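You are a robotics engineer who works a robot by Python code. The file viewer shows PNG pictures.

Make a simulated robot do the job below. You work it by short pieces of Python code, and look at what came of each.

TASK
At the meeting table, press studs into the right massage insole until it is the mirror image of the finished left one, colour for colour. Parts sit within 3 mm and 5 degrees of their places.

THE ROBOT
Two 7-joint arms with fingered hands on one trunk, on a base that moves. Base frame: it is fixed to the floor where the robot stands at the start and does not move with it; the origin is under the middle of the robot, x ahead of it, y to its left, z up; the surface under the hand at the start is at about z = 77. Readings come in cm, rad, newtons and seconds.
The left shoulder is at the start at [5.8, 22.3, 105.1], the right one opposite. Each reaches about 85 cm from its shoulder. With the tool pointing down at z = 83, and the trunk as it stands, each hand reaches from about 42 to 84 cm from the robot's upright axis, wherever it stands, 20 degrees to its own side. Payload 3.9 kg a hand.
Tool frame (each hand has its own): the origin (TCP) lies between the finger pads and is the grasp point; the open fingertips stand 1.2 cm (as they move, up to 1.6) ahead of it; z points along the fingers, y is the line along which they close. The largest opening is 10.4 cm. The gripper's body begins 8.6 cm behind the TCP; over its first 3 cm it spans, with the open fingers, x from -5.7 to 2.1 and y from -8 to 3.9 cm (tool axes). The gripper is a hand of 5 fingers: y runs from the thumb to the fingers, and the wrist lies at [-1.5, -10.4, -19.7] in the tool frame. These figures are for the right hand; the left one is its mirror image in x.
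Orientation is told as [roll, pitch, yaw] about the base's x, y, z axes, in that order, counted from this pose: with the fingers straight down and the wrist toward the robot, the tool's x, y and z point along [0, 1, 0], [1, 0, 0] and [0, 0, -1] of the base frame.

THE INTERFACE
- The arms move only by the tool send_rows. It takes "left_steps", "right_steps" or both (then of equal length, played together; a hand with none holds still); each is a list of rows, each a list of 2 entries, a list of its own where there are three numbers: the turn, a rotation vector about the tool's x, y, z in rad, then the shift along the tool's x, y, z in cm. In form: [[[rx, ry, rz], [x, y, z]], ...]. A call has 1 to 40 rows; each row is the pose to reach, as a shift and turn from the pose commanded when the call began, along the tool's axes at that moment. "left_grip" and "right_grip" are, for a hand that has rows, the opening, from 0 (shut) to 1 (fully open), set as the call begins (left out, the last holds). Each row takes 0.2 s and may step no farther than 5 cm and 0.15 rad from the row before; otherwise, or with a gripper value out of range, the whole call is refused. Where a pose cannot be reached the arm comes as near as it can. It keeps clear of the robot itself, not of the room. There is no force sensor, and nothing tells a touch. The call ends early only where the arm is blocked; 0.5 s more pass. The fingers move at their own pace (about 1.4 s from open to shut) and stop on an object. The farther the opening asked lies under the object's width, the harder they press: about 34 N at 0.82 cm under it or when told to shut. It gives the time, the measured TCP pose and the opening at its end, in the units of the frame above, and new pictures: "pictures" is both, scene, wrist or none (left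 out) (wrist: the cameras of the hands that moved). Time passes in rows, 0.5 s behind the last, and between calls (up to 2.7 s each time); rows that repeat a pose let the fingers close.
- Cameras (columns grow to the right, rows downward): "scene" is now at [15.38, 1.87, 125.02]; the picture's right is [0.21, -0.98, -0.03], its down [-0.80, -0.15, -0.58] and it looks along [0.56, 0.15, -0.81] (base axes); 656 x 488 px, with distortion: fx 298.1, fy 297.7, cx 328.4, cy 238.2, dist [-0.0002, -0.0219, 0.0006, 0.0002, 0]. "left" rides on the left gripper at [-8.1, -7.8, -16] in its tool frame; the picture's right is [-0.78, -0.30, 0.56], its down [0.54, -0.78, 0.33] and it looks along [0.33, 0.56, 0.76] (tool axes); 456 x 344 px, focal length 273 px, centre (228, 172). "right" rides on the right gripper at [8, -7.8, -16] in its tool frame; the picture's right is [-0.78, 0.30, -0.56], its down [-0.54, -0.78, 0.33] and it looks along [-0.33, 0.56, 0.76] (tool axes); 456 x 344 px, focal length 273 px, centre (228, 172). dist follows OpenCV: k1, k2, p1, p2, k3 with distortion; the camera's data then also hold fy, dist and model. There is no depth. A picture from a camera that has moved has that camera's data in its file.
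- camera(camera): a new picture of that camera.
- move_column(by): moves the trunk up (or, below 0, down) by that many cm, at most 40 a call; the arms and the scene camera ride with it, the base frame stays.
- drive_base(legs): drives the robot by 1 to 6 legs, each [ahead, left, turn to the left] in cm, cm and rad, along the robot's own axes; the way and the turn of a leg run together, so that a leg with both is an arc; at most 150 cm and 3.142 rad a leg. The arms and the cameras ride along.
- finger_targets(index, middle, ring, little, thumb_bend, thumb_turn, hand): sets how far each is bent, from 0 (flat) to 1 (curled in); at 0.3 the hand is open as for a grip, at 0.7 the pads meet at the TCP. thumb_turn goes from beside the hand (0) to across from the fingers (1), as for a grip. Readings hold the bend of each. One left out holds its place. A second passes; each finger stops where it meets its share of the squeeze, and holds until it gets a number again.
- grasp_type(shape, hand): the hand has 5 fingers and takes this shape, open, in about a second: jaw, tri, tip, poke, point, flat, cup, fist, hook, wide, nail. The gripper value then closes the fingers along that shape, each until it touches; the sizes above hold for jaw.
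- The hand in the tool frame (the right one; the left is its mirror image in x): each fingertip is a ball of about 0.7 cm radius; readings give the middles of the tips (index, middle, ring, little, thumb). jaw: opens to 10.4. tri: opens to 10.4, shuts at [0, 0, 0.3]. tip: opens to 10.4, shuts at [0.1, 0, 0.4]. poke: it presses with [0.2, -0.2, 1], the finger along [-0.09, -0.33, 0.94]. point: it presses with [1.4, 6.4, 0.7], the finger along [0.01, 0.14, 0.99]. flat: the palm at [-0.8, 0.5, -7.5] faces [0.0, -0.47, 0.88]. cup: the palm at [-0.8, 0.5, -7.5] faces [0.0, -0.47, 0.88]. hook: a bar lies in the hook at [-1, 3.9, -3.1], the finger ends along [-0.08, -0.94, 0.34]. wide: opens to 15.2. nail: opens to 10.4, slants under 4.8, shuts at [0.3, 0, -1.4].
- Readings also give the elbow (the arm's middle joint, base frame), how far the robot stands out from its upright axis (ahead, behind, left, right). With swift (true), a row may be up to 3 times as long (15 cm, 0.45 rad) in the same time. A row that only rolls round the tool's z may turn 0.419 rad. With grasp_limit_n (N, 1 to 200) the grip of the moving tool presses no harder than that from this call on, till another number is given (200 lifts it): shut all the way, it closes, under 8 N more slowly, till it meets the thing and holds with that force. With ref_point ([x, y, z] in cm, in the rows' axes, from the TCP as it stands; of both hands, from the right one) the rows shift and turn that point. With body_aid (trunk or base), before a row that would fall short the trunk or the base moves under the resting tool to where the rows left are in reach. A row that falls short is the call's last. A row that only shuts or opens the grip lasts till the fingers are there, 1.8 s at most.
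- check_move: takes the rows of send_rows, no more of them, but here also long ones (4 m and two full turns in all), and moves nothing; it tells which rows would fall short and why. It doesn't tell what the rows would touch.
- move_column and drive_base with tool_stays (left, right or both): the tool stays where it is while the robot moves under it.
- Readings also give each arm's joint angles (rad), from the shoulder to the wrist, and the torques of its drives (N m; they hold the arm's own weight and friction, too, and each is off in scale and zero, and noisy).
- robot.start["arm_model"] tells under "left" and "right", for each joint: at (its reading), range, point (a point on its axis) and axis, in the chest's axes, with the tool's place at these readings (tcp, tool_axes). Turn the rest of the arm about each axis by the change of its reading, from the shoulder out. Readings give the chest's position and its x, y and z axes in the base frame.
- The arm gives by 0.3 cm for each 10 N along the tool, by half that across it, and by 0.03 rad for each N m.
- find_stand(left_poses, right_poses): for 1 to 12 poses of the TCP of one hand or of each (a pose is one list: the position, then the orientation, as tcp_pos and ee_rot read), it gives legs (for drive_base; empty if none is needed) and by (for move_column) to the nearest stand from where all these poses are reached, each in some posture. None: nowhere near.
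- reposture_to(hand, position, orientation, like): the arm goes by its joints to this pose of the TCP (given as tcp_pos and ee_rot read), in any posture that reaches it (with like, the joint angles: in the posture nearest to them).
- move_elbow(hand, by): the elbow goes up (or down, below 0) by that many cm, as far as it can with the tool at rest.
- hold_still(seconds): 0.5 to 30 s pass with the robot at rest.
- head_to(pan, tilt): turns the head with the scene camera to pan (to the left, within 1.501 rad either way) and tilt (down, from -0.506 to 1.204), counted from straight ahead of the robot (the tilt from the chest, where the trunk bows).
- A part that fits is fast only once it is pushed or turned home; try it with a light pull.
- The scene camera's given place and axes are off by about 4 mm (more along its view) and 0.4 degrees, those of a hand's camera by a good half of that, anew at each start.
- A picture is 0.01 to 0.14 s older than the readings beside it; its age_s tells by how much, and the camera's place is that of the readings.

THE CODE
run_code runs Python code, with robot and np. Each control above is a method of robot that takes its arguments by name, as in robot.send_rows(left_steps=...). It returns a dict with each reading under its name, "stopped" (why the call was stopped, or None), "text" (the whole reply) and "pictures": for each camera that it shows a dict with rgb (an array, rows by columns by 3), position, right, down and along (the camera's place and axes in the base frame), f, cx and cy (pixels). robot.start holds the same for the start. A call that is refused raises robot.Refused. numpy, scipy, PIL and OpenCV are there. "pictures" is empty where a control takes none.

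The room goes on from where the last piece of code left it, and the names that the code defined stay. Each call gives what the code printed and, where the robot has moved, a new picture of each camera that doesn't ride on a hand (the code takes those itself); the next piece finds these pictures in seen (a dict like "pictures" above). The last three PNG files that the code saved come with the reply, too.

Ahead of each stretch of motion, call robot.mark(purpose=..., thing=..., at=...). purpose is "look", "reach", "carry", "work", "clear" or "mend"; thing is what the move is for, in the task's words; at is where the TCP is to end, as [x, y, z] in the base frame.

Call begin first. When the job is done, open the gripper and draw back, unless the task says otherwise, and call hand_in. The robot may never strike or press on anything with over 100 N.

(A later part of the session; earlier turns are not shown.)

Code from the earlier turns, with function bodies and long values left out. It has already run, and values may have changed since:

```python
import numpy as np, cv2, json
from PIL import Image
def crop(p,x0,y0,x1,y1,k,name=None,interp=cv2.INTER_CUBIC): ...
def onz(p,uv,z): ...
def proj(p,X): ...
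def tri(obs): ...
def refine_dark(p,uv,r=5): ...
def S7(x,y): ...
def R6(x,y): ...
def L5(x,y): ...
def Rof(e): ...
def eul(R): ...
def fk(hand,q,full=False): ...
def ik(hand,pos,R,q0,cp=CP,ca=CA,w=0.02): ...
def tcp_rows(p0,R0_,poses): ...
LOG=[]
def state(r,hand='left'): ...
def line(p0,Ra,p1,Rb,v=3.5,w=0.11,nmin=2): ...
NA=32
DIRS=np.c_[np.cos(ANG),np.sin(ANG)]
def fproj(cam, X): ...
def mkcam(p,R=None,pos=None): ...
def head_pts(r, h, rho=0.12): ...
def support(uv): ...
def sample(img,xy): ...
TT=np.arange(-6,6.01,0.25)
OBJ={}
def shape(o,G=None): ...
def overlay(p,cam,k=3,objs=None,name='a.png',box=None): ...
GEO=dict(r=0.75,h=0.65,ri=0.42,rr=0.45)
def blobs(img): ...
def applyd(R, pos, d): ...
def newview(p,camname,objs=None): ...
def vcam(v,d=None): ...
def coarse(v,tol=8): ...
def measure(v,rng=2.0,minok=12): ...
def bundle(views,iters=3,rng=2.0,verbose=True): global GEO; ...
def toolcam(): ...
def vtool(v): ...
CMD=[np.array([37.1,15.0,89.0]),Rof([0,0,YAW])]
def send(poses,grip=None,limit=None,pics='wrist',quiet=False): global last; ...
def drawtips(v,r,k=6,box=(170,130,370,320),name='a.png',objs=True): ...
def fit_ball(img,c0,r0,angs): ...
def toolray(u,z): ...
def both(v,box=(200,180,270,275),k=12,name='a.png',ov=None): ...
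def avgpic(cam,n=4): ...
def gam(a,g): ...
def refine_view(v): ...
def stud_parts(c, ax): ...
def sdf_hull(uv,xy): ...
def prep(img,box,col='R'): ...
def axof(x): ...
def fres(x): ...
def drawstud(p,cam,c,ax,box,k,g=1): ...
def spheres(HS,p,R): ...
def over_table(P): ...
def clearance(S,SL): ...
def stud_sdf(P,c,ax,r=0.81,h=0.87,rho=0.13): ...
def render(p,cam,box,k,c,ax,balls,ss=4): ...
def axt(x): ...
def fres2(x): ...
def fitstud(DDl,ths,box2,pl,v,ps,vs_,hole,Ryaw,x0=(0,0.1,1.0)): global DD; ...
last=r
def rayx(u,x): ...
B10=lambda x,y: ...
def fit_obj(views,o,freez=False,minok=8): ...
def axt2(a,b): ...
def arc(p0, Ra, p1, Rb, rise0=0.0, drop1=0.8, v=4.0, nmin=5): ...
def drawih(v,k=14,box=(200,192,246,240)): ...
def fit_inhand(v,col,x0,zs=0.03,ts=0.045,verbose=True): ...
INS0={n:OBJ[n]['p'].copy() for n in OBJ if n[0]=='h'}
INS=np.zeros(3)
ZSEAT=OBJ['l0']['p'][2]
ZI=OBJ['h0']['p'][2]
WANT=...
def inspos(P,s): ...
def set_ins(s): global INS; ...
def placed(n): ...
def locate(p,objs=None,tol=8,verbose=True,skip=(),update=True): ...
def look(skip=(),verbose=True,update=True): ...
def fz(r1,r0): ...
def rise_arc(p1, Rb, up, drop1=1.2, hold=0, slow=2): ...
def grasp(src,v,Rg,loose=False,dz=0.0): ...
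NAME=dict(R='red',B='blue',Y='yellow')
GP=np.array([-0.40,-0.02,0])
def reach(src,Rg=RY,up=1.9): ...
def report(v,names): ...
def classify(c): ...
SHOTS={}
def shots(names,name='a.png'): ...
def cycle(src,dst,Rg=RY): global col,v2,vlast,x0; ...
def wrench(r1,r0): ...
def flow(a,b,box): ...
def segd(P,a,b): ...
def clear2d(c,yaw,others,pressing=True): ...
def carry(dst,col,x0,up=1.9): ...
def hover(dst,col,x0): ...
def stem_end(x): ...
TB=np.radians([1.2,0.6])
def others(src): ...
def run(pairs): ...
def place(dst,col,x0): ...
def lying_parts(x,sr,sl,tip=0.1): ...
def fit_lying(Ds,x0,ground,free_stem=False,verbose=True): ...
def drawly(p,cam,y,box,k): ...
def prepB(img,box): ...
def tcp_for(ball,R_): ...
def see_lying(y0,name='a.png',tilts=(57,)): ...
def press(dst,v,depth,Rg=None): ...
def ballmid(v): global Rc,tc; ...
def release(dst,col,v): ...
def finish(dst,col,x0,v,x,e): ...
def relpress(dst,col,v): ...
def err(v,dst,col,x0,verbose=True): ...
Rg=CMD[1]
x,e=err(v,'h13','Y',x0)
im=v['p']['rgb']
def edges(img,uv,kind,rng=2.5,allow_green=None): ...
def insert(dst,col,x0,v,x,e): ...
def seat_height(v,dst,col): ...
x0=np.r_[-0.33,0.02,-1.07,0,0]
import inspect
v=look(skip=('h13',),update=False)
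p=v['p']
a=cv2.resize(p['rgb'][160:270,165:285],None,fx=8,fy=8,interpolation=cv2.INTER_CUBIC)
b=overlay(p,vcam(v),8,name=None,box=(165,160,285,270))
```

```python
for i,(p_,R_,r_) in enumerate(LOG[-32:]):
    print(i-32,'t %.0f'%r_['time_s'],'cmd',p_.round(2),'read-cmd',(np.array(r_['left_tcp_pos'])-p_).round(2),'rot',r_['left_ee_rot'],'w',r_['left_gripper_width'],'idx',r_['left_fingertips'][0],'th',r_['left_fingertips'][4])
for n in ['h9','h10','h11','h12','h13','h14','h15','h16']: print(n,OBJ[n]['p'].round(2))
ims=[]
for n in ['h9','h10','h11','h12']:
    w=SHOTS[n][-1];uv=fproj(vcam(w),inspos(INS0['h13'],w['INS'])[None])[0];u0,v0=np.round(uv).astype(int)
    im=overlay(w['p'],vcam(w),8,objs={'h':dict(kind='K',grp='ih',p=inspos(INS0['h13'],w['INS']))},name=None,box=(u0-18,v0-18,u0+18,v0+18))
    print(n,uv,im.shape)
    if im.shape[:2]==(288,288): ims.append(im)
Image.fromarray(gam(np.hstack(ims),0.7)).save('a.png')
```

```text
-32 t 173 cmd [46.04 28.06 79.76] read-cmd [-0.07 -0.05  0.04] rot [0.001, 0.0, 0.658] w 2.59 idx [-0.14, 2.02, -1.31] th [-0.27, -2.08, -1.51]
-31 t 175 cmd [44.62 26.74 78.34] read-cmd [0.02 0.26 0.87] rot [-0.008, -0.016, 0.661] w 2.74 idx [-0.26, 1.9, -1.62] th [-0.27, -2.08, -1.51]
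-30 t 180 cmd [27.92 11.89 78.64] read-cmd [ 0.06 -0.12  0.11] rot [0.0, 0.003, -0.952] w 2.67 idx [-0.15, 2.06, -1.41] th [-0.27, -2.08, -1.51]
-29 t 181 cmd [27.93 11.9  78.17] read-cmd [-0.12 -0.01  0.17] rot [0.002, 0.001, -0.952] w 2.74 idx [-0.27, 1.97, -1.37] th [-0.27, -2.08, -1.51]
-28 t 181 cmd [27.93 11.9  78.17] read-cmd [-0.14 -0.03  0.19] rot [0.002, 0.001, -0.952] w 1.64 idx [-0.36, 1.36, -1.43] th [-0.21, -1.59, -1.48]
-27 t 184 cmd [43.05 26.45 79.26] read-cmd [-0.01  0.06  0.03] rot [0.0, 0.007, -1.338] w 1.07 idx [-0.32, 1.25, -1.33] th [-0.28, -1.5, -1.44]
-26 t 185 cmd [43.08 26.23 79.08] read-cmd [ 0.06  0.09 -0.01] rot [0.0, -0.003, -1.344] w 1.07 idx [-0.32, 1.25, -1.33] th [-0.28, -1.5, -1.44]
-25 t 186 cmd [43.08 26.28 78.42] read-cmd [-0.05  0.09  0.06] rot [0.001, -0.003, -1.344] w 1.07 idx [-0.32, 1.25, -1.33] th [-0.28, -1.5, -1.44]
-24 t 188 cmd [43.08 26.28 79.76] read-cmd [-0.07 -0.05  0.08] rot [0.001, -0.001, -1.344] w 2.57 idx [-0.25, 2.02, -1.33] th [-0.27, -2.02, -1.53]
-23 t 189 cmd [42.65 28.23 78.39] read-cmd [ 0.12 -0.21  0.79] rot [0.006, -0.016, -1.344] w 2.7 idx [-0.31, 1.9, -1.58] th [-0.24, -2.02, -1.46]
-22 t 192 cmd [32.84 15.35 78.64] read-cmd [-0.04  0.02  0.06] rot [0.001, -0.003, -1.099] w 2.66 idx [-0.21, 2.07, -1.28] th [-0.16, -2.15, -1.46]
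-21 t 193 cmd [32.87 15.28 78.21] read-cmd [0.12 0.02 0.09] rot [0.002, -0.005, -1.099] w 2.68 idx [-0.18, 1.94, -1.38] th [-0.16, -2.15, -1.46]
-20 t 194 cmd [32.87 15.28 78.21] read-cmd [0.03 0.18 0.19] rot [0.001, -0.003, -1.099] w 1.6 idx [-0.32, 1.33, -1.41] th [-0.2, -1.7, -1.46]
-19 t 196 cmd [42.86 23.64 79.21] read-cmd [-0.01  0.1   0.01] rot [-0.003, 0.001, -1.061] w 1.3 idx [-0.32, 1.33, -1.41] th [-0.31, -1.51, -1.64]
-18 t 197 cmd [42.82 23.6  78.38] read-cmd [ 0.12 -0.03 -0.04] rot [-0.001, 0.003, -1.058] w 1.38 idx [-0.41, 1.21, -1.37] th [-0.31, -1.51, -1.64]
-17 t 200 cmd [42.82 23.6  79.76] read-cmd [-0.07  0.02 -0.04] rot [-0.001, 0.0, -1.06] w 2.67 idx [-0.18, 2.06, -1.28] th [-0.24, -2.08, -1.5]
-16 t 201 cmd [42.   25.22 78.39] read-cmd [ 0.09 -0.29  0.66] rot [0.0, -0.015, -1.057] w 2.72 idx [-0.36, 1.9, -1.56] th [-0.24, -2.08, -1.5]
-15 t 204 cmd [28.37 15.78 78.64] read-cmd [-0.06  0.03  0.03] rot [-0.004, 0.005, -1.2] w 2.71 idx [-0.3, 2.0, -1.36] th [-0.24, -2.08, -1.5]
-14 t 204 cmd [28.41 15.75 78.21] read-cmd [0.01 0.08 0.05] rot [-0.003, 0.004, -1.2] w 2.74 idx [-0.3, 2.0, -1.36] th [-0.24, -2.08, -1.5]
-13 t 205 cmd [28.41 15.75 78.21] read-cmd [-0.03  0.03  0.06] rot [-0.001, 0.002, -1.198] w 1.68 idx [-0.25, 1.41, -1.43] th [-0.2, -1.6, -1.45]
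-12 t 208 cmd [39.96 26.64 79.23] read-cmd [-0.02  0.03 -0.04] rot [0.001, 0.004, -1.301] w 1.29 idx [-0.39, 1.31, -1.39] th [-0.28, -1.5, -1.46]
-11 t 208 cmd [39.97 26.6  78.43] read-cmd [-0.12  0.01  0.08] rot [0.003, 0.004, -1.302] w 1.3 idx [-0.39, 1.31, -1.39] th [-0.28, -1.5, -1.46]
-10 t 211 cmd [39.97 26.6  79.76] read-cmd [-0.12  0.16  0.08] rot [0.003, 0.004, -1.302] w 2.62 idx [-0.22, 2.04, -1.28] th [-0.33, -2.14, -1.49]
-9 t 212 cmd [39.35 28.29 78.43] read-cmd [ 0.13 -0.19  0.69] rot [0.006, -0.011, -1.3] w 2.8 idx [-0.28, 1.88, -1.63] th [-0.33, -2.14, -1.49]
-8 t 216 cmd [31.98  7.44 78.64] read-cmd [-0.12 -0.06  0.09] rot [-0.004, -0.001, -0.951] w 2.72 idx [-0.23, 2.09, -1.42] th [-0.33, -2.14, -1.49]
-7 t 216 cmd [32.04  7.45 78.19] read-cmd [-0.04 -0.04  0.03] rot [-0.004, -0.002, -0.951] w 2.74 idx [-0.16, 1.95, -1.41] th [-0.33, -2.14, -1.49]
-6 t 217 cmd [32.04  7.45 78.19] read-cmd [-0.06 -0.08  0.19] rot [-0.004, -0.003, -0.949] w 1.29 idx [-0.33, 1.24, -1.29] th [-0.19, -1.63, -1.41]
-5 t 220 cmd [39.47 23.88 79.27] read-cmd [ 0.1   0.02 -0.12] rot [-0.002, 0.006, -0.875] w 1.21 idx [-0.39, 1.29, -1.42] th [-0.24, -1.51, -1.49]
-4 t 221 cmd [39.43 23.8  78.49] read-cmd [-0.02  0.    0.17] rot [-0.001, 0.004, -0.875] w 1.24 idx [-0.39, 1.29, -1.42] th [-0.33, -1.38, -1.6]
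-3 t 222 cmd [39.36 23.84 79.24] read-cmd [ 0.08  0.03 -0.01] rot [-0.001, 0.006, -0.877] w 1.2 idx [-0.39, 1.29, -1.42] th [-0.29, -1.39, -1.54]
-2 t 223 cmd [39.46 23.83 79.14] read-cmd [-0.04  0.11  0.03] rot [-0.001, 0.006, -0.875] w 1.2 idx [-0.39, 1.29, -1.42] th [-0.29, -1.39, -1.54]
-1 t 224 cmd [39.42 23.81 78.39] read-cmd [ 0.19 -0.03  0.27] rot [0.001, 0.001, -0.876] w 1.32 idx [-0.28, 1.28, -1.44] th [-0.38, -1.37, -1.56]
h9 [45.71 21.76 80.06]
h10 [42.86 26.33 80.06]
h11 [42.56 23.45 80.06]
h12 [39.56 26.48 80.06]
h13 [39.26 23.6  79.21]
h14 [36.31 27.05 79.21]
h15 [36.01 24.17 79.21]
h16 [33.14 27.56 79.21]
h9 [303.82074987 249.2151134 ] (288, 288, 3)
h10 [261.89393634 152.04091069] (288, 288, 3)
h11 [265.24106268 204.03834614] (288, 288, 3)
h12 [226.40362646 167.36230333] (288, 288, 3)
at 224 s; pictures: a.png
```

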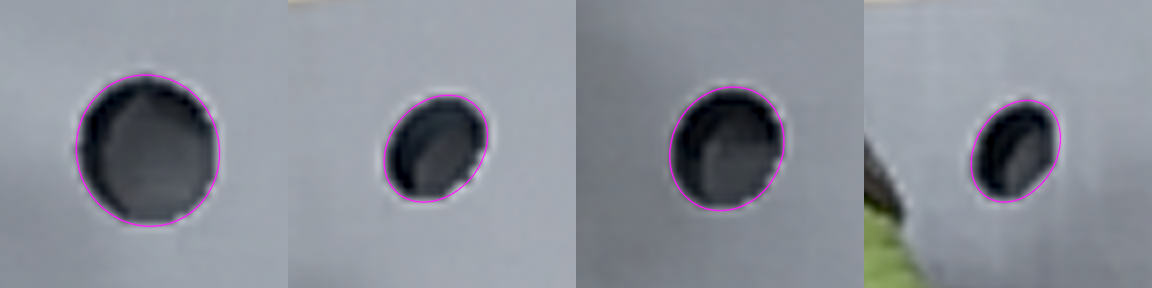

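```python
vcur=look(skip=('h13',),update=False,verbose=False)
print([ (n,len(SHOTS[n])) for n in SHOTS])
def crop(w,box=(200,196,244,238),k=9):
    im=cv2.resize(w['p']['rgb'][box[1]:box[3],box[0]:box[2]],None,fx=k,fy=k,interpolation=cv2.INTER_CUBIC)
    return im
row1=[];row2=[]
for n in ['h5','h7','h13']:
    if n in SHOTS:
        row1.append(crop(SHOTS[n][0]));row2.append(crop(SHOTS[n][1]))
        for w in SHOTS[n][:2]:
            x=fit_inhand(dict(w,objs=OBJ),'Y',np.r_[w['ih'][:3],TB],ts=0.2,zs=0.03) if 'ih' in w else None
Image.fromarray(gam(np.vstack([np.hstack(row1),np.hstack(row2)]),0.9)).save('a.png')
for zt in (0.2,0.3,0.4,0.5):
    o=dict(kind='Y',grp='ps',p=np.r_[OBJ['h13']['p'][:2],ZSEAT+zt])
    c=vcur['tool'][1].T@(o['p']-[0,0,GEO['h']/2]-vcur['tool'][0])
    x=fit_inhand(dict(vcur,objs=OBJ),'Y',np.r_[c,TB],ts=0.2,zs=0.003)
    print(zt,'centre-hole',(vcur['tool'][0]+vcur['tool'][1]@x[:3]-OBJ['h13']['p']).round(2),'end',(vcur['tool'][0]+vcur['tool'][1]@stem_end(x)-OBJ['h13']['p']).round(2))
```

```text
[('h3', 3), ('h1', 3), ('h5', 3), ('h6', 3), ('h4', 3), ('h8', 3), ('h9', 3), ('h7', 3), ('h10', 3), ('h11', 3), ('h12', 3), ('h13', 2)]
  in hand [-0.4  -0.02 -1.05] tilt [2. 7.] stem end [-0.3  -0.04 -0.1 ] n 24 rms 0.31 b 0.33
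  in hand [-0.38  0.01 -1.06] tilt [7.8 4.4] stem end [-0.32 -0.1  -0.11] n 23 rms 0.11 b 0.20
  in hand [-0.43 -0.05 -1.09] tilt [4.5 1.9] stem end [-0.41 -0.1  -0.13] n 23 rms 0.20 b 0.07
  in hand [-0.43 -0.05 -1.09] tilt [2.3 4.6] stem end [-0.36 -0.06 -0.13] n 23 rms 0.61 b 0.09
  in hand [-0.32  0.02 -1.08] tilt [ 6.  -0.2] stem end [-0.33 -0.06 -0.13] n 19 rms 0.18 b 0.36
  in hand [-0.19  0.1  -1.08] tilt [ 4.3 -3.5] stem end [-0.26  0.04 -0.13] n 17 rms 0.17 b 0.48
  in hand [-0.17  0.12 -1.04] tilt [ 4.5 -3.5] stem end [-0.24  0.06 -0.09] n 17 rms 0.17 b 0.51
0.2 centre-hole [0.22 0.04 0.59] end [ 0.13  0.04 -0.36]
  in hand [-0.23  0.06 -1.14] tilt [ 2.1 -3.1] stem end [-0.29  0.04 -0.18] n 19 rms 0.23 b 0.43
0.3 centre-hole [0.14 0.05 0.69] end [ 0.08  0.02 -0.26]
  in hand [-0.28  0.   -1.24] tilt [ 5.7 -2.8] stem end [-0.34 -0.07 -0.29] n 18 rms 0.20 b 0.34
0.4 centre-hole [0.06 0.05 0.79] end [-0.03  0.08 -0.16]
  in hand [-0.34 -0.04 -1.34] tilt [ 4.5 -3.2] stem end [-0.4  -0.1  -0.38] n 17 rms 0.22 b 0.25
0.5 centre-hole [-0.01  0.06  0.89] end [-0.09  0.06 -0.06]
at 224 s; pictures: a.png
```

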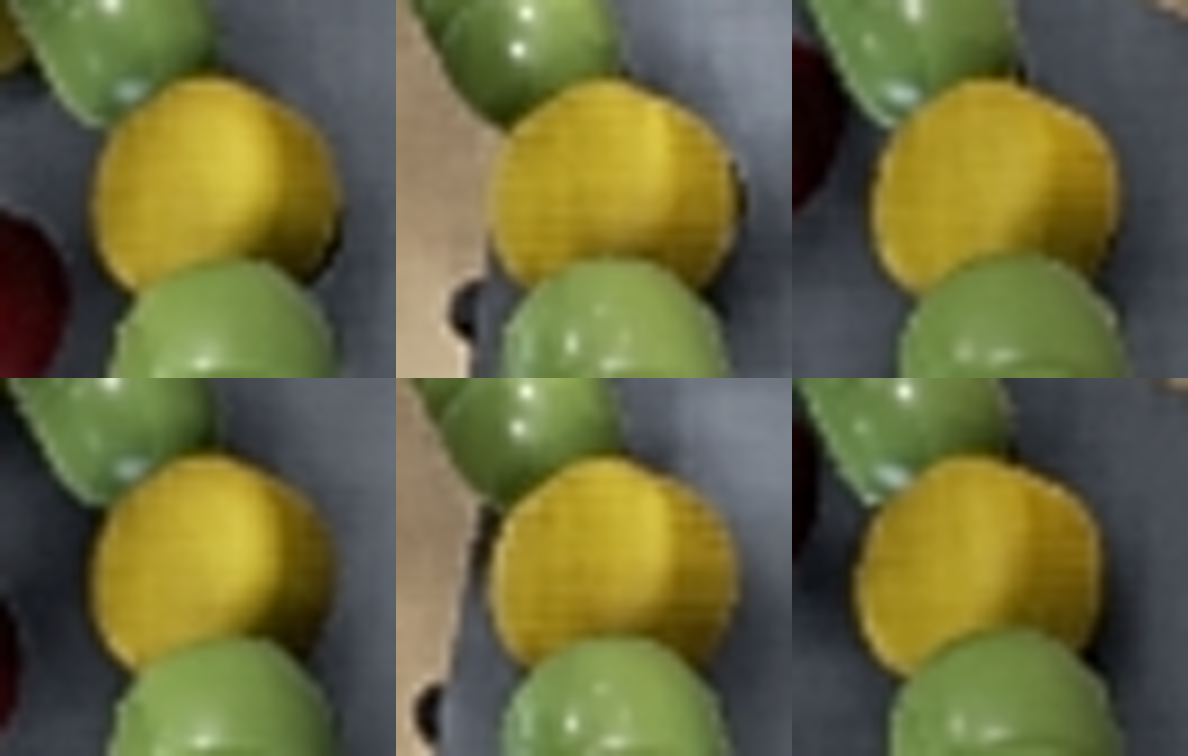

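```python
robot.mark(purpose='mend',thing='yellow stud',at=[39.5,23.8,78.4])
p0=CMD[0].copy();Rg=CMD[1]
r=send([(p0+[0.0,0,0.35],Rg),(p0+[0.07,-0.01,0.65],Rg)],pics=None)
v=look(skip=('h13',))
for z in (-1.07,-1.15,-1.22):
    x,e=err(v,'h13','Y',np.r_[x0[:2],z,0,0]);print(z,e.round(3))
x=fit_inhand(dict(v,objs=OBJ),'Y',np.r_[x0[:2],-1.18,TB],ts=0.2)
Image.fromarray(gam(np.hstack([crop(SHOTS['h13'][0]),crop(vcur),crop(v)]),0.9)).save('a.png')
```

```text
t 224.4 stop None cmd [39.49 23.8  79.04] read [39.47, 23.79, 79.03] [-0.003, 0.006, -0.878] w 1.26 tips [-0.25, 1.2, -1.46] [-0.35, -1.47, -1.5] [0.74, 1.0, 1.0, 1.0, 0.5, 1.0]
  vis n 15/5 rms 0.14 tool [39.55 23.83 79.13] off [0.06 0.03 0.09] vis-read [0.08 0.04 0.1 ] ins [0.026 0.142 0.001]
  in hand [-0.28  0.04 -1.07] tilt [1.4 0.3] stem end [-0.28  0.04 -0.12] n 18 rms 0.25 b 0.36
-1.07 [0.115 0.005 0.037]
  in hand [-0.32  0.   -1.15] tilt [1.5 0.4] stem end [-0.33 -0.   -0.2 ] n 18 rms 0.24 b 0.28
-1.15 [0.053 0.011 0.117]
  in hand [-0.36 -0.03 -1.22] tilt [1.5 0.3] stem end [-0.37 -0.04 -0.27] n 18 rms 0.25 b 0.22
-1.22 [0.003 0.015 0.187]
  in hand [-0.34 -0.02 -1.18] tilt [2.7 0.6] stem end [-0.34 -0.04 -0.23] n 18 rms 0.24 b 0.31
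at 224 s; pictures: scene, a.png
```

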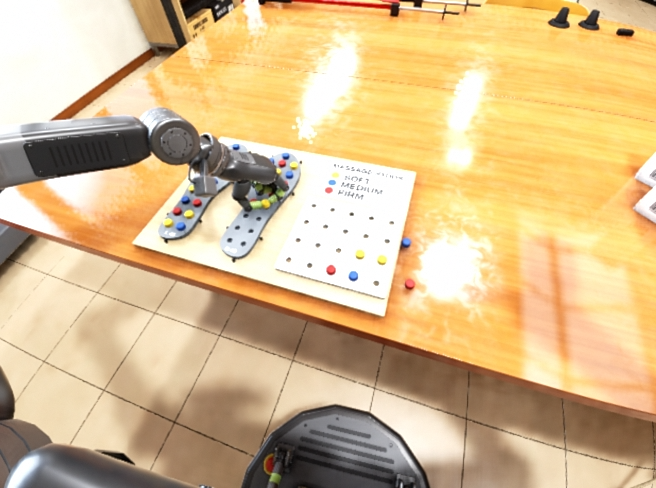

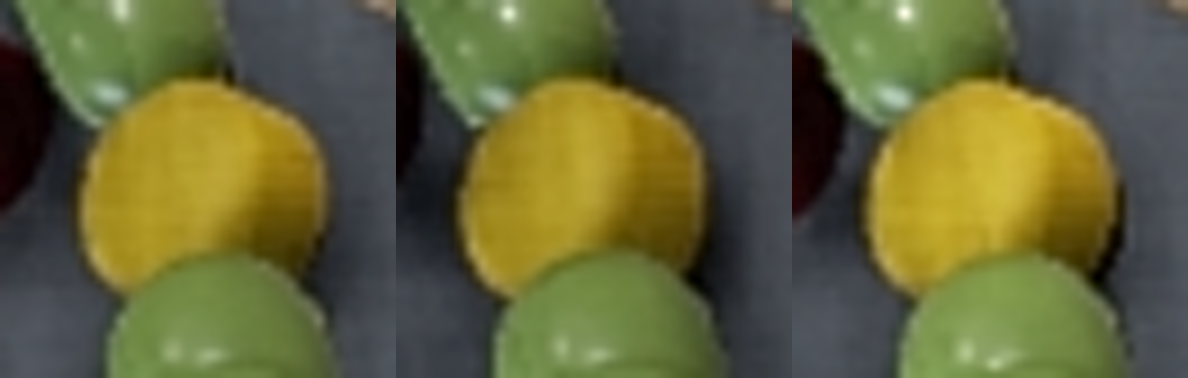

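```python
x0=np.array([-0.36,-0.03,-1.21,0,0])
x,e=err(v,'h13','Y',x0);print(e.round(3))
vlast,ok=finish('h13','Y',x0,v,x,e);print(ok);shots(['h13'])
```

```text
in hand [-0.36 -0.03 -1.21] tilt [1.6 0.3] stem end [-0.36 -0.03 -0.26] n 18 rms 0.25 b 0.22
[0.009 0.015 0.177]
  inserted: off [-0.05  0.05  0.13] tilt [ 1.4 -0.3] err [ 0.057  0.002 -0.445] want -0.48 F 1.7 w 1.26 True
  height over seat None None
CHECK insert
False
at 225 s; pictures: scene, a.png
```

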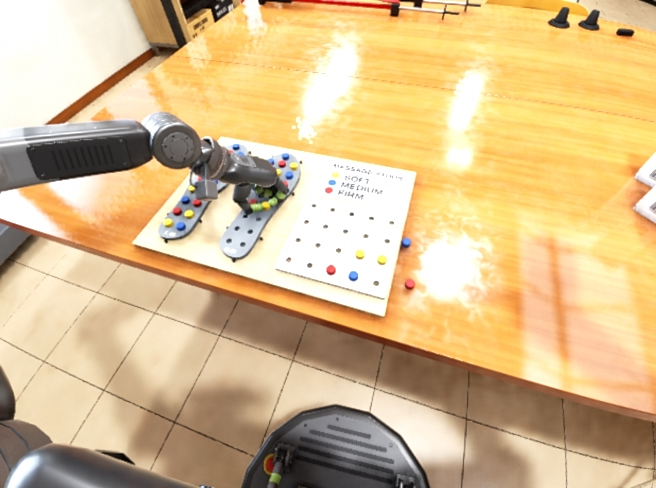

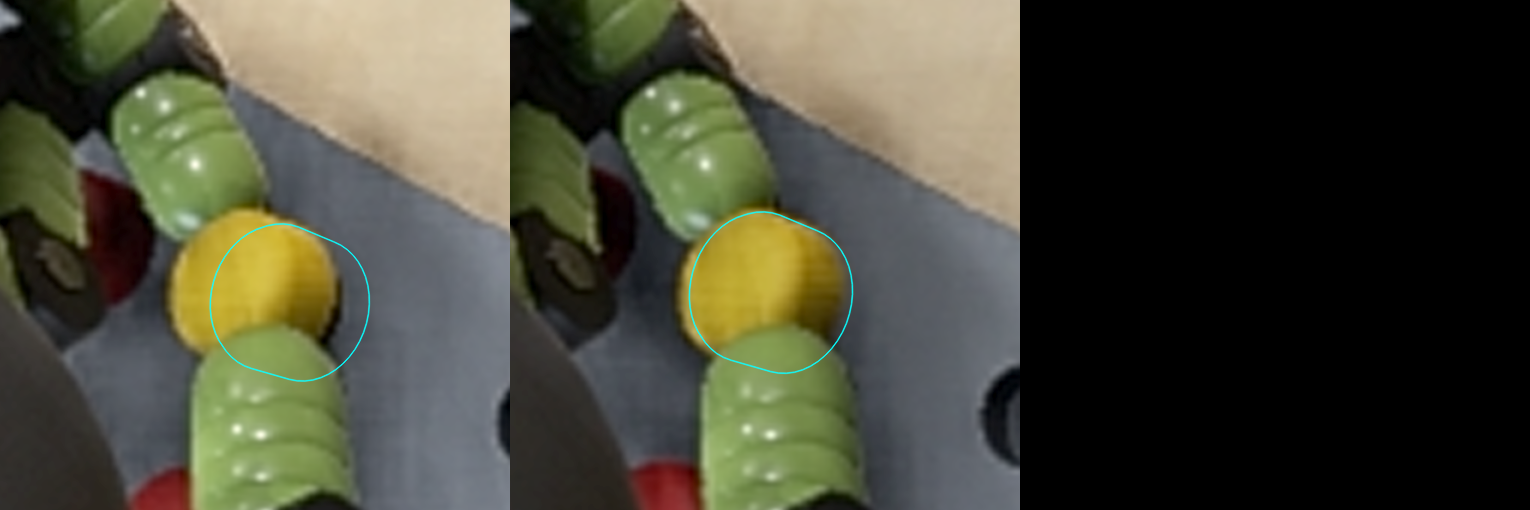

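```python
vlast,ok=relpress('h13','Y',vlast);print(ok);shots(['h13'])
```

```text
released: height over seat 0.1 side 0.0 tool z 79.95
  press: F 11.6 off [ 0.17 -0.17  0.86] tool z 79.30 stud in tool [-0.34  1.63 -0.74] seat err [ 0.03 -0.  ] ins [-0.139  0.15  -0.003]
CHECK press
False
at 229 s; pictures: scene, a.png
```

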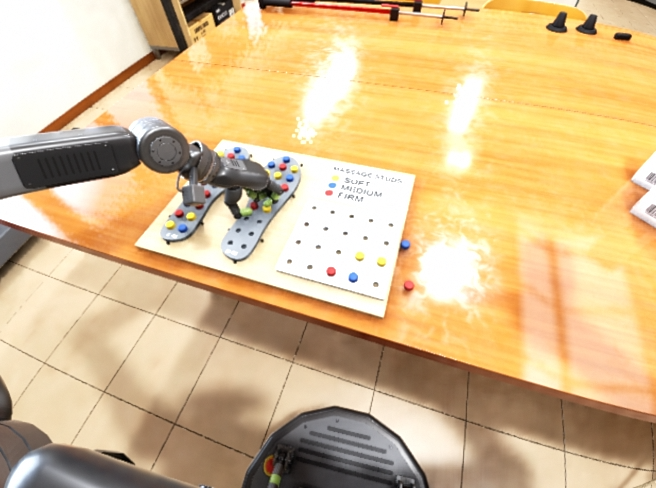

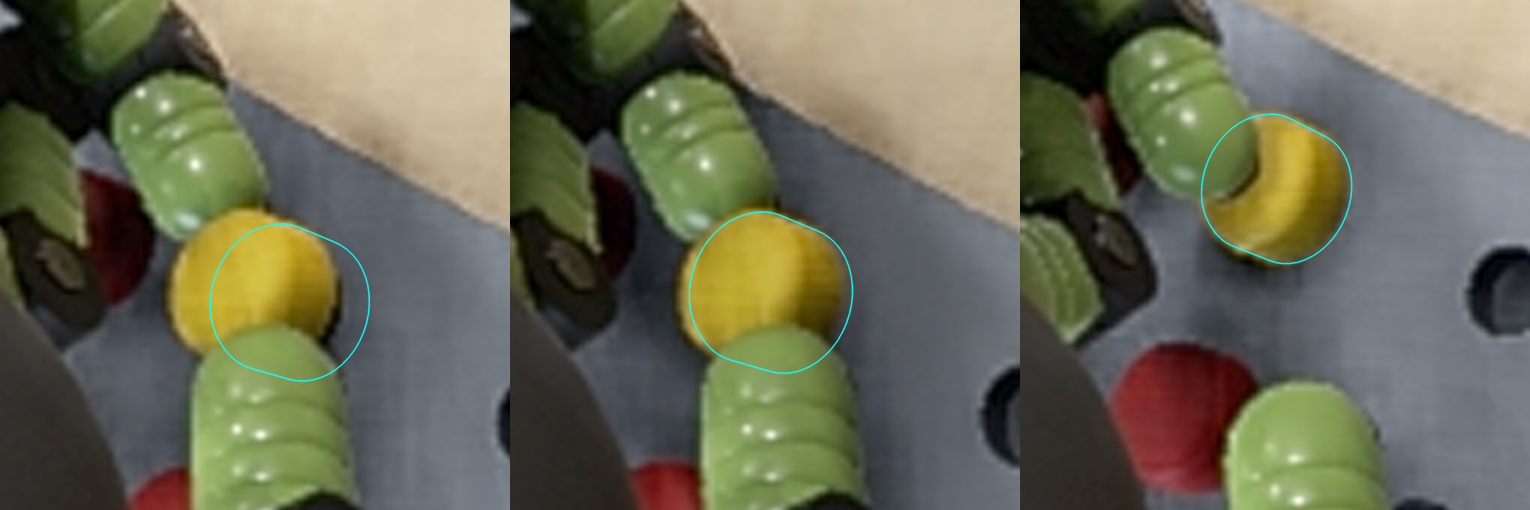

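```python
r0=LOG[-2][2]
robot.mark(purpose='work',thing='yellow stud, pressed into the right insole',at=(CMD[0]-[0,0,0.2]).round(1).tolist())
r=send([(CMD[0]-[0,0,0.2],CMD[1])],pics=None)
v=look(skip=('h13',));v['INS']=INS.copy();SHOTS['h13'][-1]=v
print('F',fz(r,r0),seat_height(v,'h13','Y'),OBJ['h13'])
print([n for n in OBJ if n[0] in 'kRB' and OBJ[n]['kind']!='K'])
```

```text
t 229.9 stop None cmd [38.15 25.27 78.24] read [38.22, 25.15, 79.4] [0.004, -0.016, -0.876] w 2.59 tips [-0.25, 1.82, -1.48] [-0.24, -2.13, -1.46] [0.72, 0.93, 0.95, 0.96, 0.5, 1.0]
  vis n 18/7 rms 0.14 tool [38.31 25.08 79.37] off [ 0.16 -0.19  1.13] vis-read [ 0.09 -0.07 -0.03] ins [-0.134  0.146 -0.003]
F 15.629659712842559 (np.float64(0.04837641915398268), np.float64(-0.0010304611577334494)) {'kind': 'Y', 'grp': 'ps', 'p': array([39.09821993, 23.63122748, 80.06422897])}
['k13', 'k14', 'k17', 'k18', 'B2', 'R2']
at 230 s; pictures: scene
```

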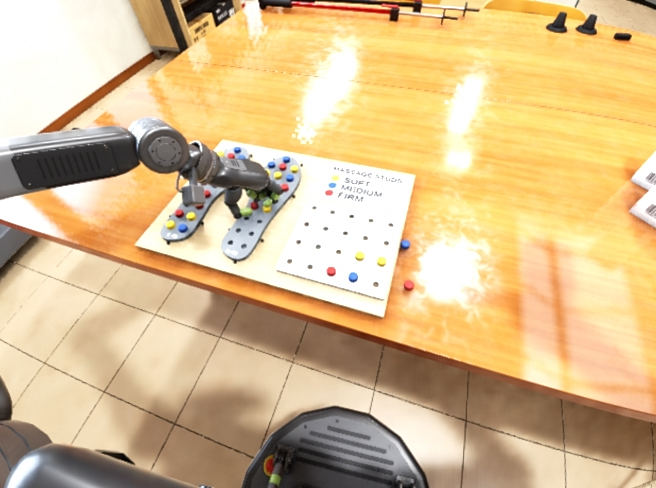

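```python
for n in SHOTS:
    a,b=SHOTS[n][0],SHOTS[n][1]
    if 'ih' not in a or 'ih' not in b: continue
    out=[]
    for w in (a,b):
        H=inspos(INS0[n],w['INS']);x=w['ih']
        out.append((w['tool'][0]+w['tool'][1]@x[:3]-H))
    R=b['tool'][1];cam=vcam(b)[1];d=inspos(INS0[n],b['INS'])-cam;hd=d[:2]/np.linalg.norm(d[:2])
    xa=a['ih'];u=(xa[0]+(xa[2]+1.07)*(-7.7/14.9));vv=(xa[1]+(xa[2]+1.07)*(-7.8/14.9))
    print(n,WANT[n],'hover ih',xa[:3].round(2),'at z=-1.07: (%.2f %.2f)'%(u,vv),'ins ih',b['ih'][:3].round(2),'centre along view: hover %.3f ins %.3f'%(out[0][:2]@hd,out[1][:2]@hd),'z %.2f'%out[1][2])
```

```text
Traceback (most recent call last):
  File "code83", line 6, in <module>
    H=inspos(INS0[n],w['INS']);x=w['ih']
                     ~^^^^^^^
KeyError: 'INS'
at 230 s; pictures: none, as the robot has not moved
```

```python
for n in SHOTS:
    a,b=SHOTS[n][0],SHOTS[n][1]
    if 'ih' not in a or 'ih' not in b or 'INS' not in a or 'INS' not in b: continue
    out=[]
    for w in (a,b):
        H=inspos(INS0[n],w['INS']);x=w['ih']
        out.append((w['tool'][0]+w['tool'][1]@x[:3]-H))
    R=b['tool'][1];cam=vcam(b)[1];d=inspos(INS0[n],b['INS'])-cam;hd=d[:2]/np.linalg.norm(d[:2])
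    xa=a['ih'];u=(xa[0]-(xa[2]+1.07)*(7.7/14.9));vv=(xa[1]-(xa[2]+1.07)*(7.8/14.9))
    print(n,WANT[n],'hover ih',xa[:3].round(2),'at z=-1.07: (%.2f %.2f)'%(u,vv),'ins ih',b['ih'][:3].round(2),'centre along view: hover %.3f ins %.3f'%(out[0][:2]@hd,out[1][:2]@hd),'z %.2f'%out[1][2])
```

```text
h1 B hover ih [-0.51 -0.02 -1.09] at z=-1.07: (-0.50 -0.01) ins ih [-0.5  -0.05 -1.1 ] centre along view: hover -0.050 ins 0.021 z 0.43
h5 Y hover ih [-0.4   0.02 -1.05] at z=-1.07: (-0.41 0.01) ins ih [-0.39  0.01 -1.05] centre along view: hover -0.073 ins -0.018 z 0.48
h6 B hover ih [-0.5   0.09 -1.03] at z=-1.07: (-0.52 0.07) ins ih [-0.46  0.22 -1.03] centre along view: hover 0.046 ins 0.079 z 0.60
h4 Y hover ih [-0.33  0.02 -1.13] at z=-1.07: (-0.30 0.05) ins ih [-0.33  0.02 -1.13] centre along view: hover 0.006 ins 0.045 z 0.44
h8 B hover ih [-0.42  0.04 -1.05] at z=-1.07: (-0.43 0.03) ins ih [-0.41  0.05 -1.04] centre along view: hover -0.041 ins 0.045 z 0.54
h9 R hover ih [-0.4  -0.03 -1.07] at z=-1.07: (-0.40 -0.03) ins ih [-0.39 -0.04 -1.07] centre along view: hover -0.094 ins 0.063 z 0.40
h7 Y hover ih [-0.42 -0.03 -1.09] at z=-1.07: (-0.41 -0.03) ins ih [-0.42 -0.03 -1.09] centre along view: hover -0.124 ins 0.090 z 0.53
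h10 B hover ih [-0.39 -0.08 -1.05] at z=-1.07: (-0.41 -0.09) ins ih [-0.39 -0.05 -1.04] centre along view: hover -0.165 ins -0.029 z 0.46
h11 R hover ih [-0.5   0.   -1.09] at z=-1.07: (-0.49 0.01) ins ih [-0.46  0.   -1.09] centre along view: hover -0.002 ins 0.032 z 0.44
h12 R hover ih [-0.42 -0.01 -1.07] at z=-1.07: (-0.42 -0.01) ins ih [-0.42  0.02 -1.07] centre along view: hover -0.052 ins -0.004 z 0.40
h13 Y hover ih [-0.36 -0.03 -1.21] at z=-1.07: (-0.28 0.05) ins ih [-0.34 -0.01 -1.21] centre along view: hover -0.003 ins 0.052 z 0.51
at 230 s; pictures: none, as the robot has not moved
```

```python
def err(v,dst,col,x0,verbose=True):
    x=fit_inhand(dict(v,objs=OBJ),col,np.r_[x0[:3],TB],ts=0.03,verbose=verbose)
    if x is None: return None,None
    v['ih']=x
    return x,v['tool'][0]+v['tool'][1]@stem_end(x)-OBJ[dst]['p']
def place(dst,col,x0_):
    global x0
    v,x,e=carry(dst,col,x0_,up=max(1.9,80.2-CMD[0][2]))
    if x is not None:
        u=x[0]-(x[2]+1.07)*0.517;w=x[1]-(x[2]+1.07)*0.523
        z=x0_[2]-0.015-0.35*(u+0.41)-0.7*w
        x0=np.r_[u+(z+1.07)*0.517,w+(z+1.07)*0.523,z,0,0]
        x,e=err(v,dst,col,x0,False);print('  refined z %.2f'%z,'err',e.round(3))
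    return finish(dst,col,x0,v,x,e)
def relpress(dst,col,v):
    v,good=release(dst,col,v)
    if not good: SHOTS[dst].append(v);print('CHECK release');return v,False
    depth=0.86+0.33*np.clip((OBJ[dst]['p'][0]-30)/24,0,1)
    v,F=press(dst,v,depth);SHOTS[dst].append(v)
    if F<12: print('CHECK press');return v,False
    return v,True
print(run([('k17','h14',-0.95)]))
```

```text
pick clearance 0.52
== k17 -> h14
  vis n 10/0 rms 0.20 tool [27.44  7.85 78.82] off [-0.07 -0.06  0.18] vis-read [0.05 0.   0.06] ins [-0.134  0.146 -0.003]
  over k17 moved [ 0. -0.  0.] 32 stud in tool [-0.29  0.04 -1.17]
  down: off [-0.07 -0.06  0.18] -> [-0.02 -0.05  0.26] stud in tool [-0.38  0.   -1.56]
  shut: w 1.67 off [-0.06 -0.07  0.27] centre by map [-0.34  0.   -1.09]
  in hand [-0.35 -0.03 -1.09] tilt [1.3 0.6] stem end [-0.35 -0.03 -0.13] n 24 rms 0.13 b 0.03
  vis n 19/5 rms 0.13 tool [36.59 27.22 79.37] off [0.13 0.03 0.13] vis-read [ 0.04 -0.06  0.09] ins [ 0.162 -0.039  0.004]
  in hand [-0.42 -0.07 -1.06] tilt [1.4 2.7] stem end [-0.39 -0.07 -0.1 ] n 24 rms 0.26 b 0.05
  hover: w 1.07 stem end - hole [-0.244  0.34   0.262]
  refined z -1.01 err [-0.212  0.322  0.219]
  aligned: off [0.08 0.   0.12] tilt [1.5 2.5] err [-0.048  0.007  0.098]
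  inserted: off [-0.02  0.01  0.13] tilt [1.5 1.7] err [ 0.001 -0.039 -0.557] want -0.57 F 0.5 w 1.07 True
  height over seat -0.0022689043936484745 0.03793342150675563
  released: height over seat 0.01 side 0.0 tool z 79.87
  press: F 16.0 off [ 0.18 -0.23  0.91] tool z 79.28 stud in tool [-0.46  1.46 -0.76] seat err [ 0.02 -0.02] ins [0.065 0.03  0.001]
True
at 242 s; pictures: scene, a.png
```

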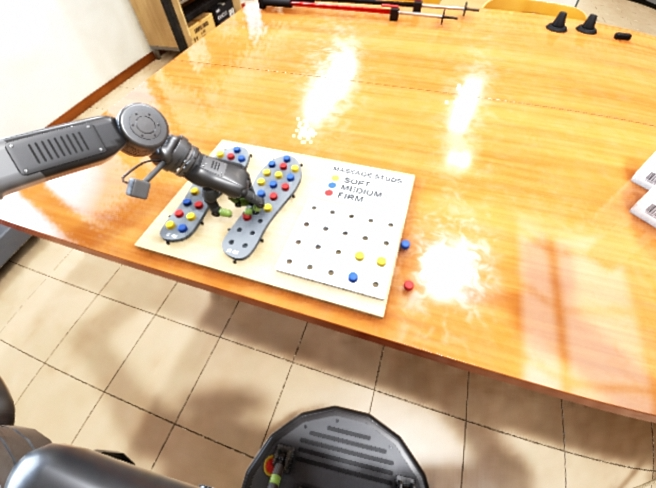

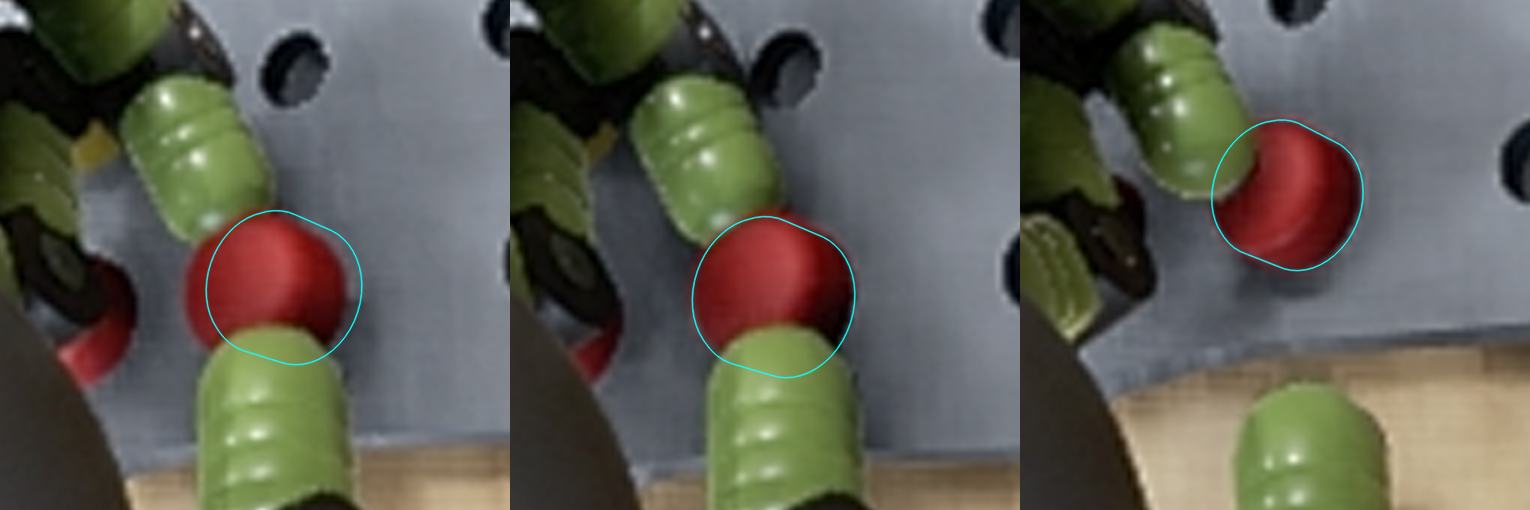

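```python
print(run([('k18','h15',-0.9),('k14','h16',-0.9)]))
```

```text
pick clearance 0.47
== k18 -> h15
  vis n 9/0 rms 0.27 tool [27.    3.8  78.73] off [-0.09 -0.14  0.09] vis-read [-0.   -0.04  0.12] ins [0.065 0.03  0.001]
  over k18 moved [ 0.   -0.01  0.  ] 30 stud in tool [-0.24 -0.01 -1.26]
  down: off [-0.09 -0.14  0.09] -> [-0.07 -0.07  0.23] stud in tool [-0.36  0.03 -1.55]
  shut: w 1.54 off [-0.05 -0.11  0.22] centre by map [-0.35 -0.02 -1.1 ]
  in hand [-0.37 -0.03 -1.1 ] tilt [1.7 1.5] stem end [-0.35 -0.04 -0.14] n 24 rms 0.18 b 0.05
  vis n 15/4 rms 0.13 tool [36.34 24.35 79.33] off [0.04 0.04 0.09] vis-read [ 0.01 -0.04  0.29] ins [0.07  0.017 0.001]
  in hand [-0.37 -0.04 -1.07] tilt [1.8 1.2] stem end [-0.36 -0.05 -0.11] n 11 rms 0.31 b 0.09
  hover: w 1.11 stem end - hole [-0.025  0.108  0.225]
  refined z -1.07 err [-0.025  0.11   0.226]
  aligned: off [0.05 0.07 0.08] tilt [1.8 1.7] err [0.008 0.051 0.094]
  inserted: off [ 0.02 -0.04  0.11] tilt [1.3 1.1] err [ 0.01  -0.053 -0.539] want -0.57 F 2.2 w 1.13 True
  height over seat 0.024339811892346557 0.060707756915293315
  released: height over seat -0.01 side 0.0 tool z 79.87
  press: F 16.4 off [ 0.22 -0.16  0.94] tool z 79.31 stud in tool [-0.34  1.55 -0.73] seat err [ 0.02 -0.01] ins [ 0.02   0.023 -0.   ]
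pick clearance 1.07
== k14 -> h16
  vis n 6/0 rms 0.19 tool [31.08 -0.52 78.78] off [-0.06 -0.02  0.14] vis-read [-0.02 -0.08  0.04] ins [ 0.02   0.023 -0.   ]
  over k14 moved [-0.   -0.01  0.  ] 32 stud in tool [-0.34  0.07 -1.21]
  down: off [-0.06 -0.02  0.14] -> [-0.1 -0.   0.2] stud in tool [-0.34  0.06 -1.6 ]
  shut: w 1.69 off [-0.11 -0.08  0.21] centre by map [-0.28  0.01 -1.13]
  in hand [-0.32  0.05 -1.13] tilt [2.3 0.6] stem end [-0.32  0.03 -0.17] n 24 rms 0.17 b -0.02
  vis n 19/3 rms 0.13 tool [33.29 27.7  79.39] off [-0.1   0.09  0.19] vis-read [ 0.   -0.01  0.03] ins [ 0.01   0.037 -0.   ]
  in hand [-0.31  0.01 -1.1 ] tilt [ 2.3 -0.6] stem end [-0.33 -0.   -0.14] n 19 rms 0.24 b 0.05
  hover: w 1.24 stem end - hole [-0.165  0.163  0.321]
  refined z -1.17 err [-0.212  0.186  0.394]
  aligned: off [-0.07  0.11  0.15] tilt [ 2.1 -0.7] err [-0.034  0.073  0.071]
  aligned: off [-0.04 -0.03  0.14] tilt [ 2.2 -0.7] err [-0.027 -0.089  0.06 ]
  aligned: off [-0.04 -0.06  0.12] tilt [ 2.2 -0.7] err [-0.058 -0.029  0.042]
  inserted: off [-0.04 -0.03  0.18] tilt [1.4 1.3] err [ 0.011  0.022 -0.456] want -0.52 F 1.9 w 1.24 True
  height over seat 0.08837957742953123 -0.021334325434165705
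  released: height over seat 0.07 side -0.04 tool z 79.94
  press: F 15.4 off [ 0.12 -0.24  0.89] tool z 79.30 stud in tool [-0.38  1.58 -0.75] seat err [0.03 0.  ] ins [ 0.031  0.064 -0.   ]
True
at 270 s; pictures: scene, a.png
```

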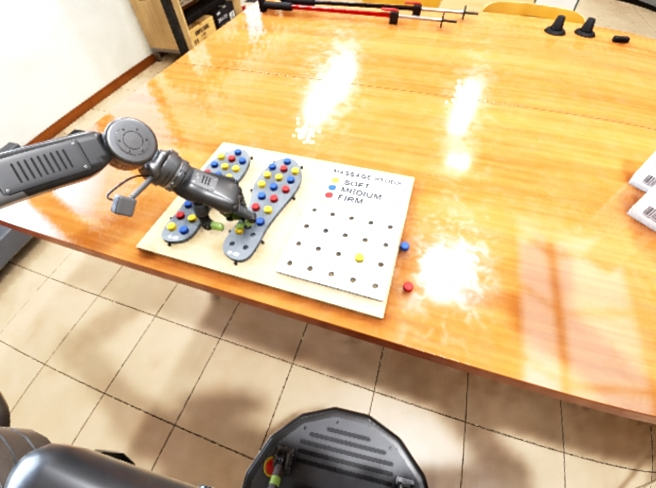

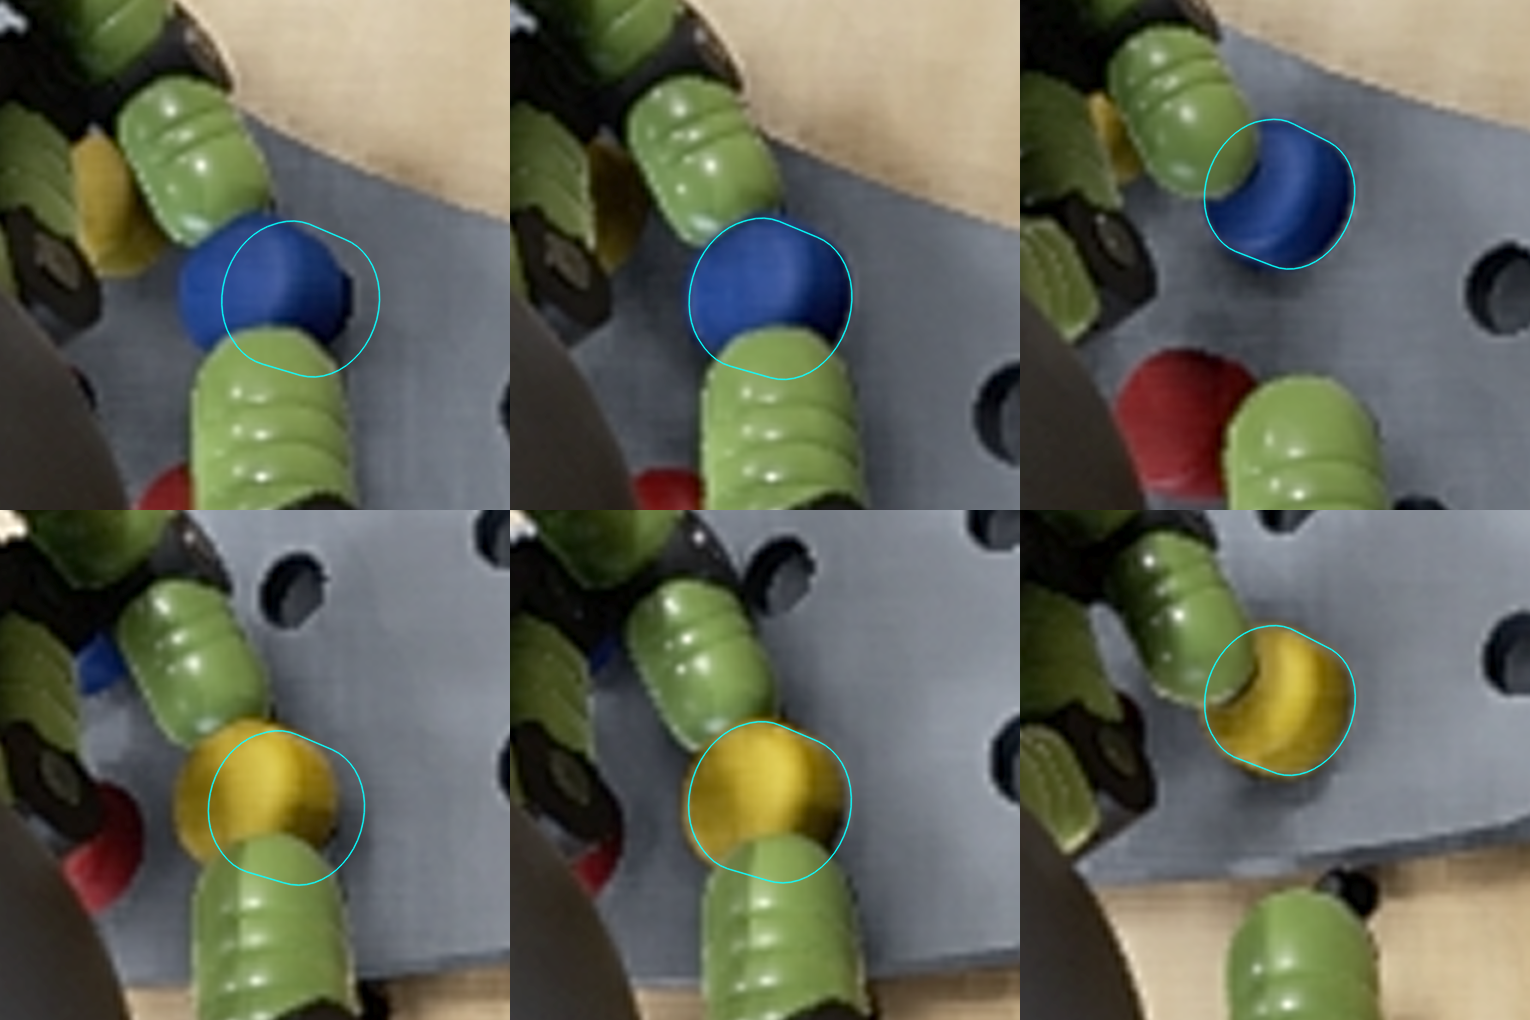

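```python
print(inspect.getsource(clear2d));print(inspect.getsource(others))
for n in ['R2','B2','k13']: print(n,OBJ[n])
for n,ys in (('R2',(-0.5,-0.4,-0.3,-0.1)),('B2',(-0.3,-0.2,-0.1))):
    for y in ys:
        Rg=Rof([0,0,y]);S=OBJ[n]['p'];tg=np.r_[S[:2],S[2]-1.56]-Rg@GP
        c=robot.check_move(left_steps=tcp_rows(CMD[0],CMD[1],[(CMD[0]+[0,0,3],CMD[1]),(tg+[0,0,4],Rg),(tg,Rg)]))
        print(n,y,c['text'][:300])
sc=robot.camera(camera='scene')['pictures']['scene']
Image.fromarray(cv2.resize(sc['rgb'][215:325,330:450],None,fx=8,fy=8,interpolation=cv2.INTER_CUBIC)).save('a.png')
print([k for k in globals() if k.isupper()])
```

```text
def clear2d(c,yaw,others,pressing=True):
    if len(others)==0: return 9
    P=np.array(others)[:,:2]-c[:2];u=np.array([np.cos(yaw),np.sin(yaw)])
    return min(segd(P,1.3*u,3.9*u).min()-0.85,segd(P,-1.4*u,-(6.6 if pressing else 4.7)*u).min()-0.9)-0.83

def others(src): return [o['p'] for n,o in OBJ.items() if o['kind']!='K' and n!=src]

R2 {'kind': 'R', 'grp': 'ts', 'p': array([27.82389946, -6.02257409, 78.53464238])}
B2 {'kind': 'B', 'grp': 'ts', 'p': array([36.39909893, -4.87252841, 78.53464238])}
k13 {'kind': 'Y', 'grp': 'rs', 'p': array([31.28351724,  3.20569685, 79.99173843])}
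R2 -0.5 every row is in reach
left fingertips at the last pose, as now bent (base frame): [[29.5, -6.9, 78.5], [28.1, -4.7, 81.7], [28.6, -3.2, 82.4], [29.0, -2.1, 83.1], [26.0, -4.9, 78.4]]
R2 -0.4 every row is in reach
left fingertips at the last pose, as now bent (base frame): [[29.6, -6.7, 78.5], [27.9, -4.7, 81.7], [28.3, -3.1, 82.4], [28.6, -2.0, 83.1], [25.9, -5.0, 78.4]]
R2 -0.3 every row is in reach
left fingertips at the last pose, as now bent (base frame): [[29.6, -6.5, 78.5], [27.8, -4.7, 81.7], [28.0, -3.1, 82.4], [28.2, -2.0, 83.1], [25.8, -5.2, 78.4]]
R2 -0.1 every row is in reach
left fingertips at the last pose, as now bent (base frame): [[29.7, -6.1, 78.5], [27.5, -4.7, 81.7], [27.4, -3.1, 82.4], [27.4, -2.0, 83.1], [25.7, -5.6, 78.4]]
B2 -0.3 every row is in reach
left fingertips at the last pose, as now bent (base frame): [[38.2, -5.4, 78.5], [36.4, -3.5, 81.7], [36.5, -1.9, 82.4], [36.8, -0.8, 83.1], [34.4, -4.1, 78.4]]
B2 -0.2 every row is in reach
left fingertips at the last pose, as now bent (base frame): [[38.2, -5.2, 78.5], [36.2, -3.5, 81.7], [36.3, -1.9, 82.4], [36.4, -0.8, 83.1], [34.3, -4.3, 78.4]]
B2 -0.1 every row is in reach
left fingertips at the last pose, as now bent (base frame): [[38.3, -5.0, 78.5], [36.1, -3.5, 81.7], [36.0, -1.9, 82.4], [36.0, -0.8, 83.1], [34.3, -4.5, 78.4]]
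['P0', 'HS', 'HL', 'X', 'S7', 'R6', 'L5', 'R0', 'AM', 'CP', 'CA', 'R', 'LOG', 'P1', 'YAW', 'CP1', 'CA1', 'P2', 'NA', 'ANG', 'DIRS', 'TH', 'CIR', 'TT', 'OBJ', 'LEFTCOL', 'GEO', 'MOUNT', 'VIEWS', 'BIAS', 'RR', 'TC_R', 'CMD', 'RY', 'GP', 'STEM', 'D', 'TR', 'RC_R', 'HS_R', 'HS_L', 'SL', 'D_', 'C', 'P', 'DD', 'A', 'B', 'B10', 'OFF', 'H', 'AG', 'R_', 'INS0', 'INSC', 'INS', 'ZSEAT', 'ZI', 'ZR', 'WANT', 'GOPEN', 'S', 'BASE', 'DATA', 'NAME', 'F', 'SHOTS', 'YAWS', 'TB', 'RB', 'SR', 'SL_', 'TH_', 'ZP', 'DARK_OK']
at 270 s; pictures: scene, a.png
```

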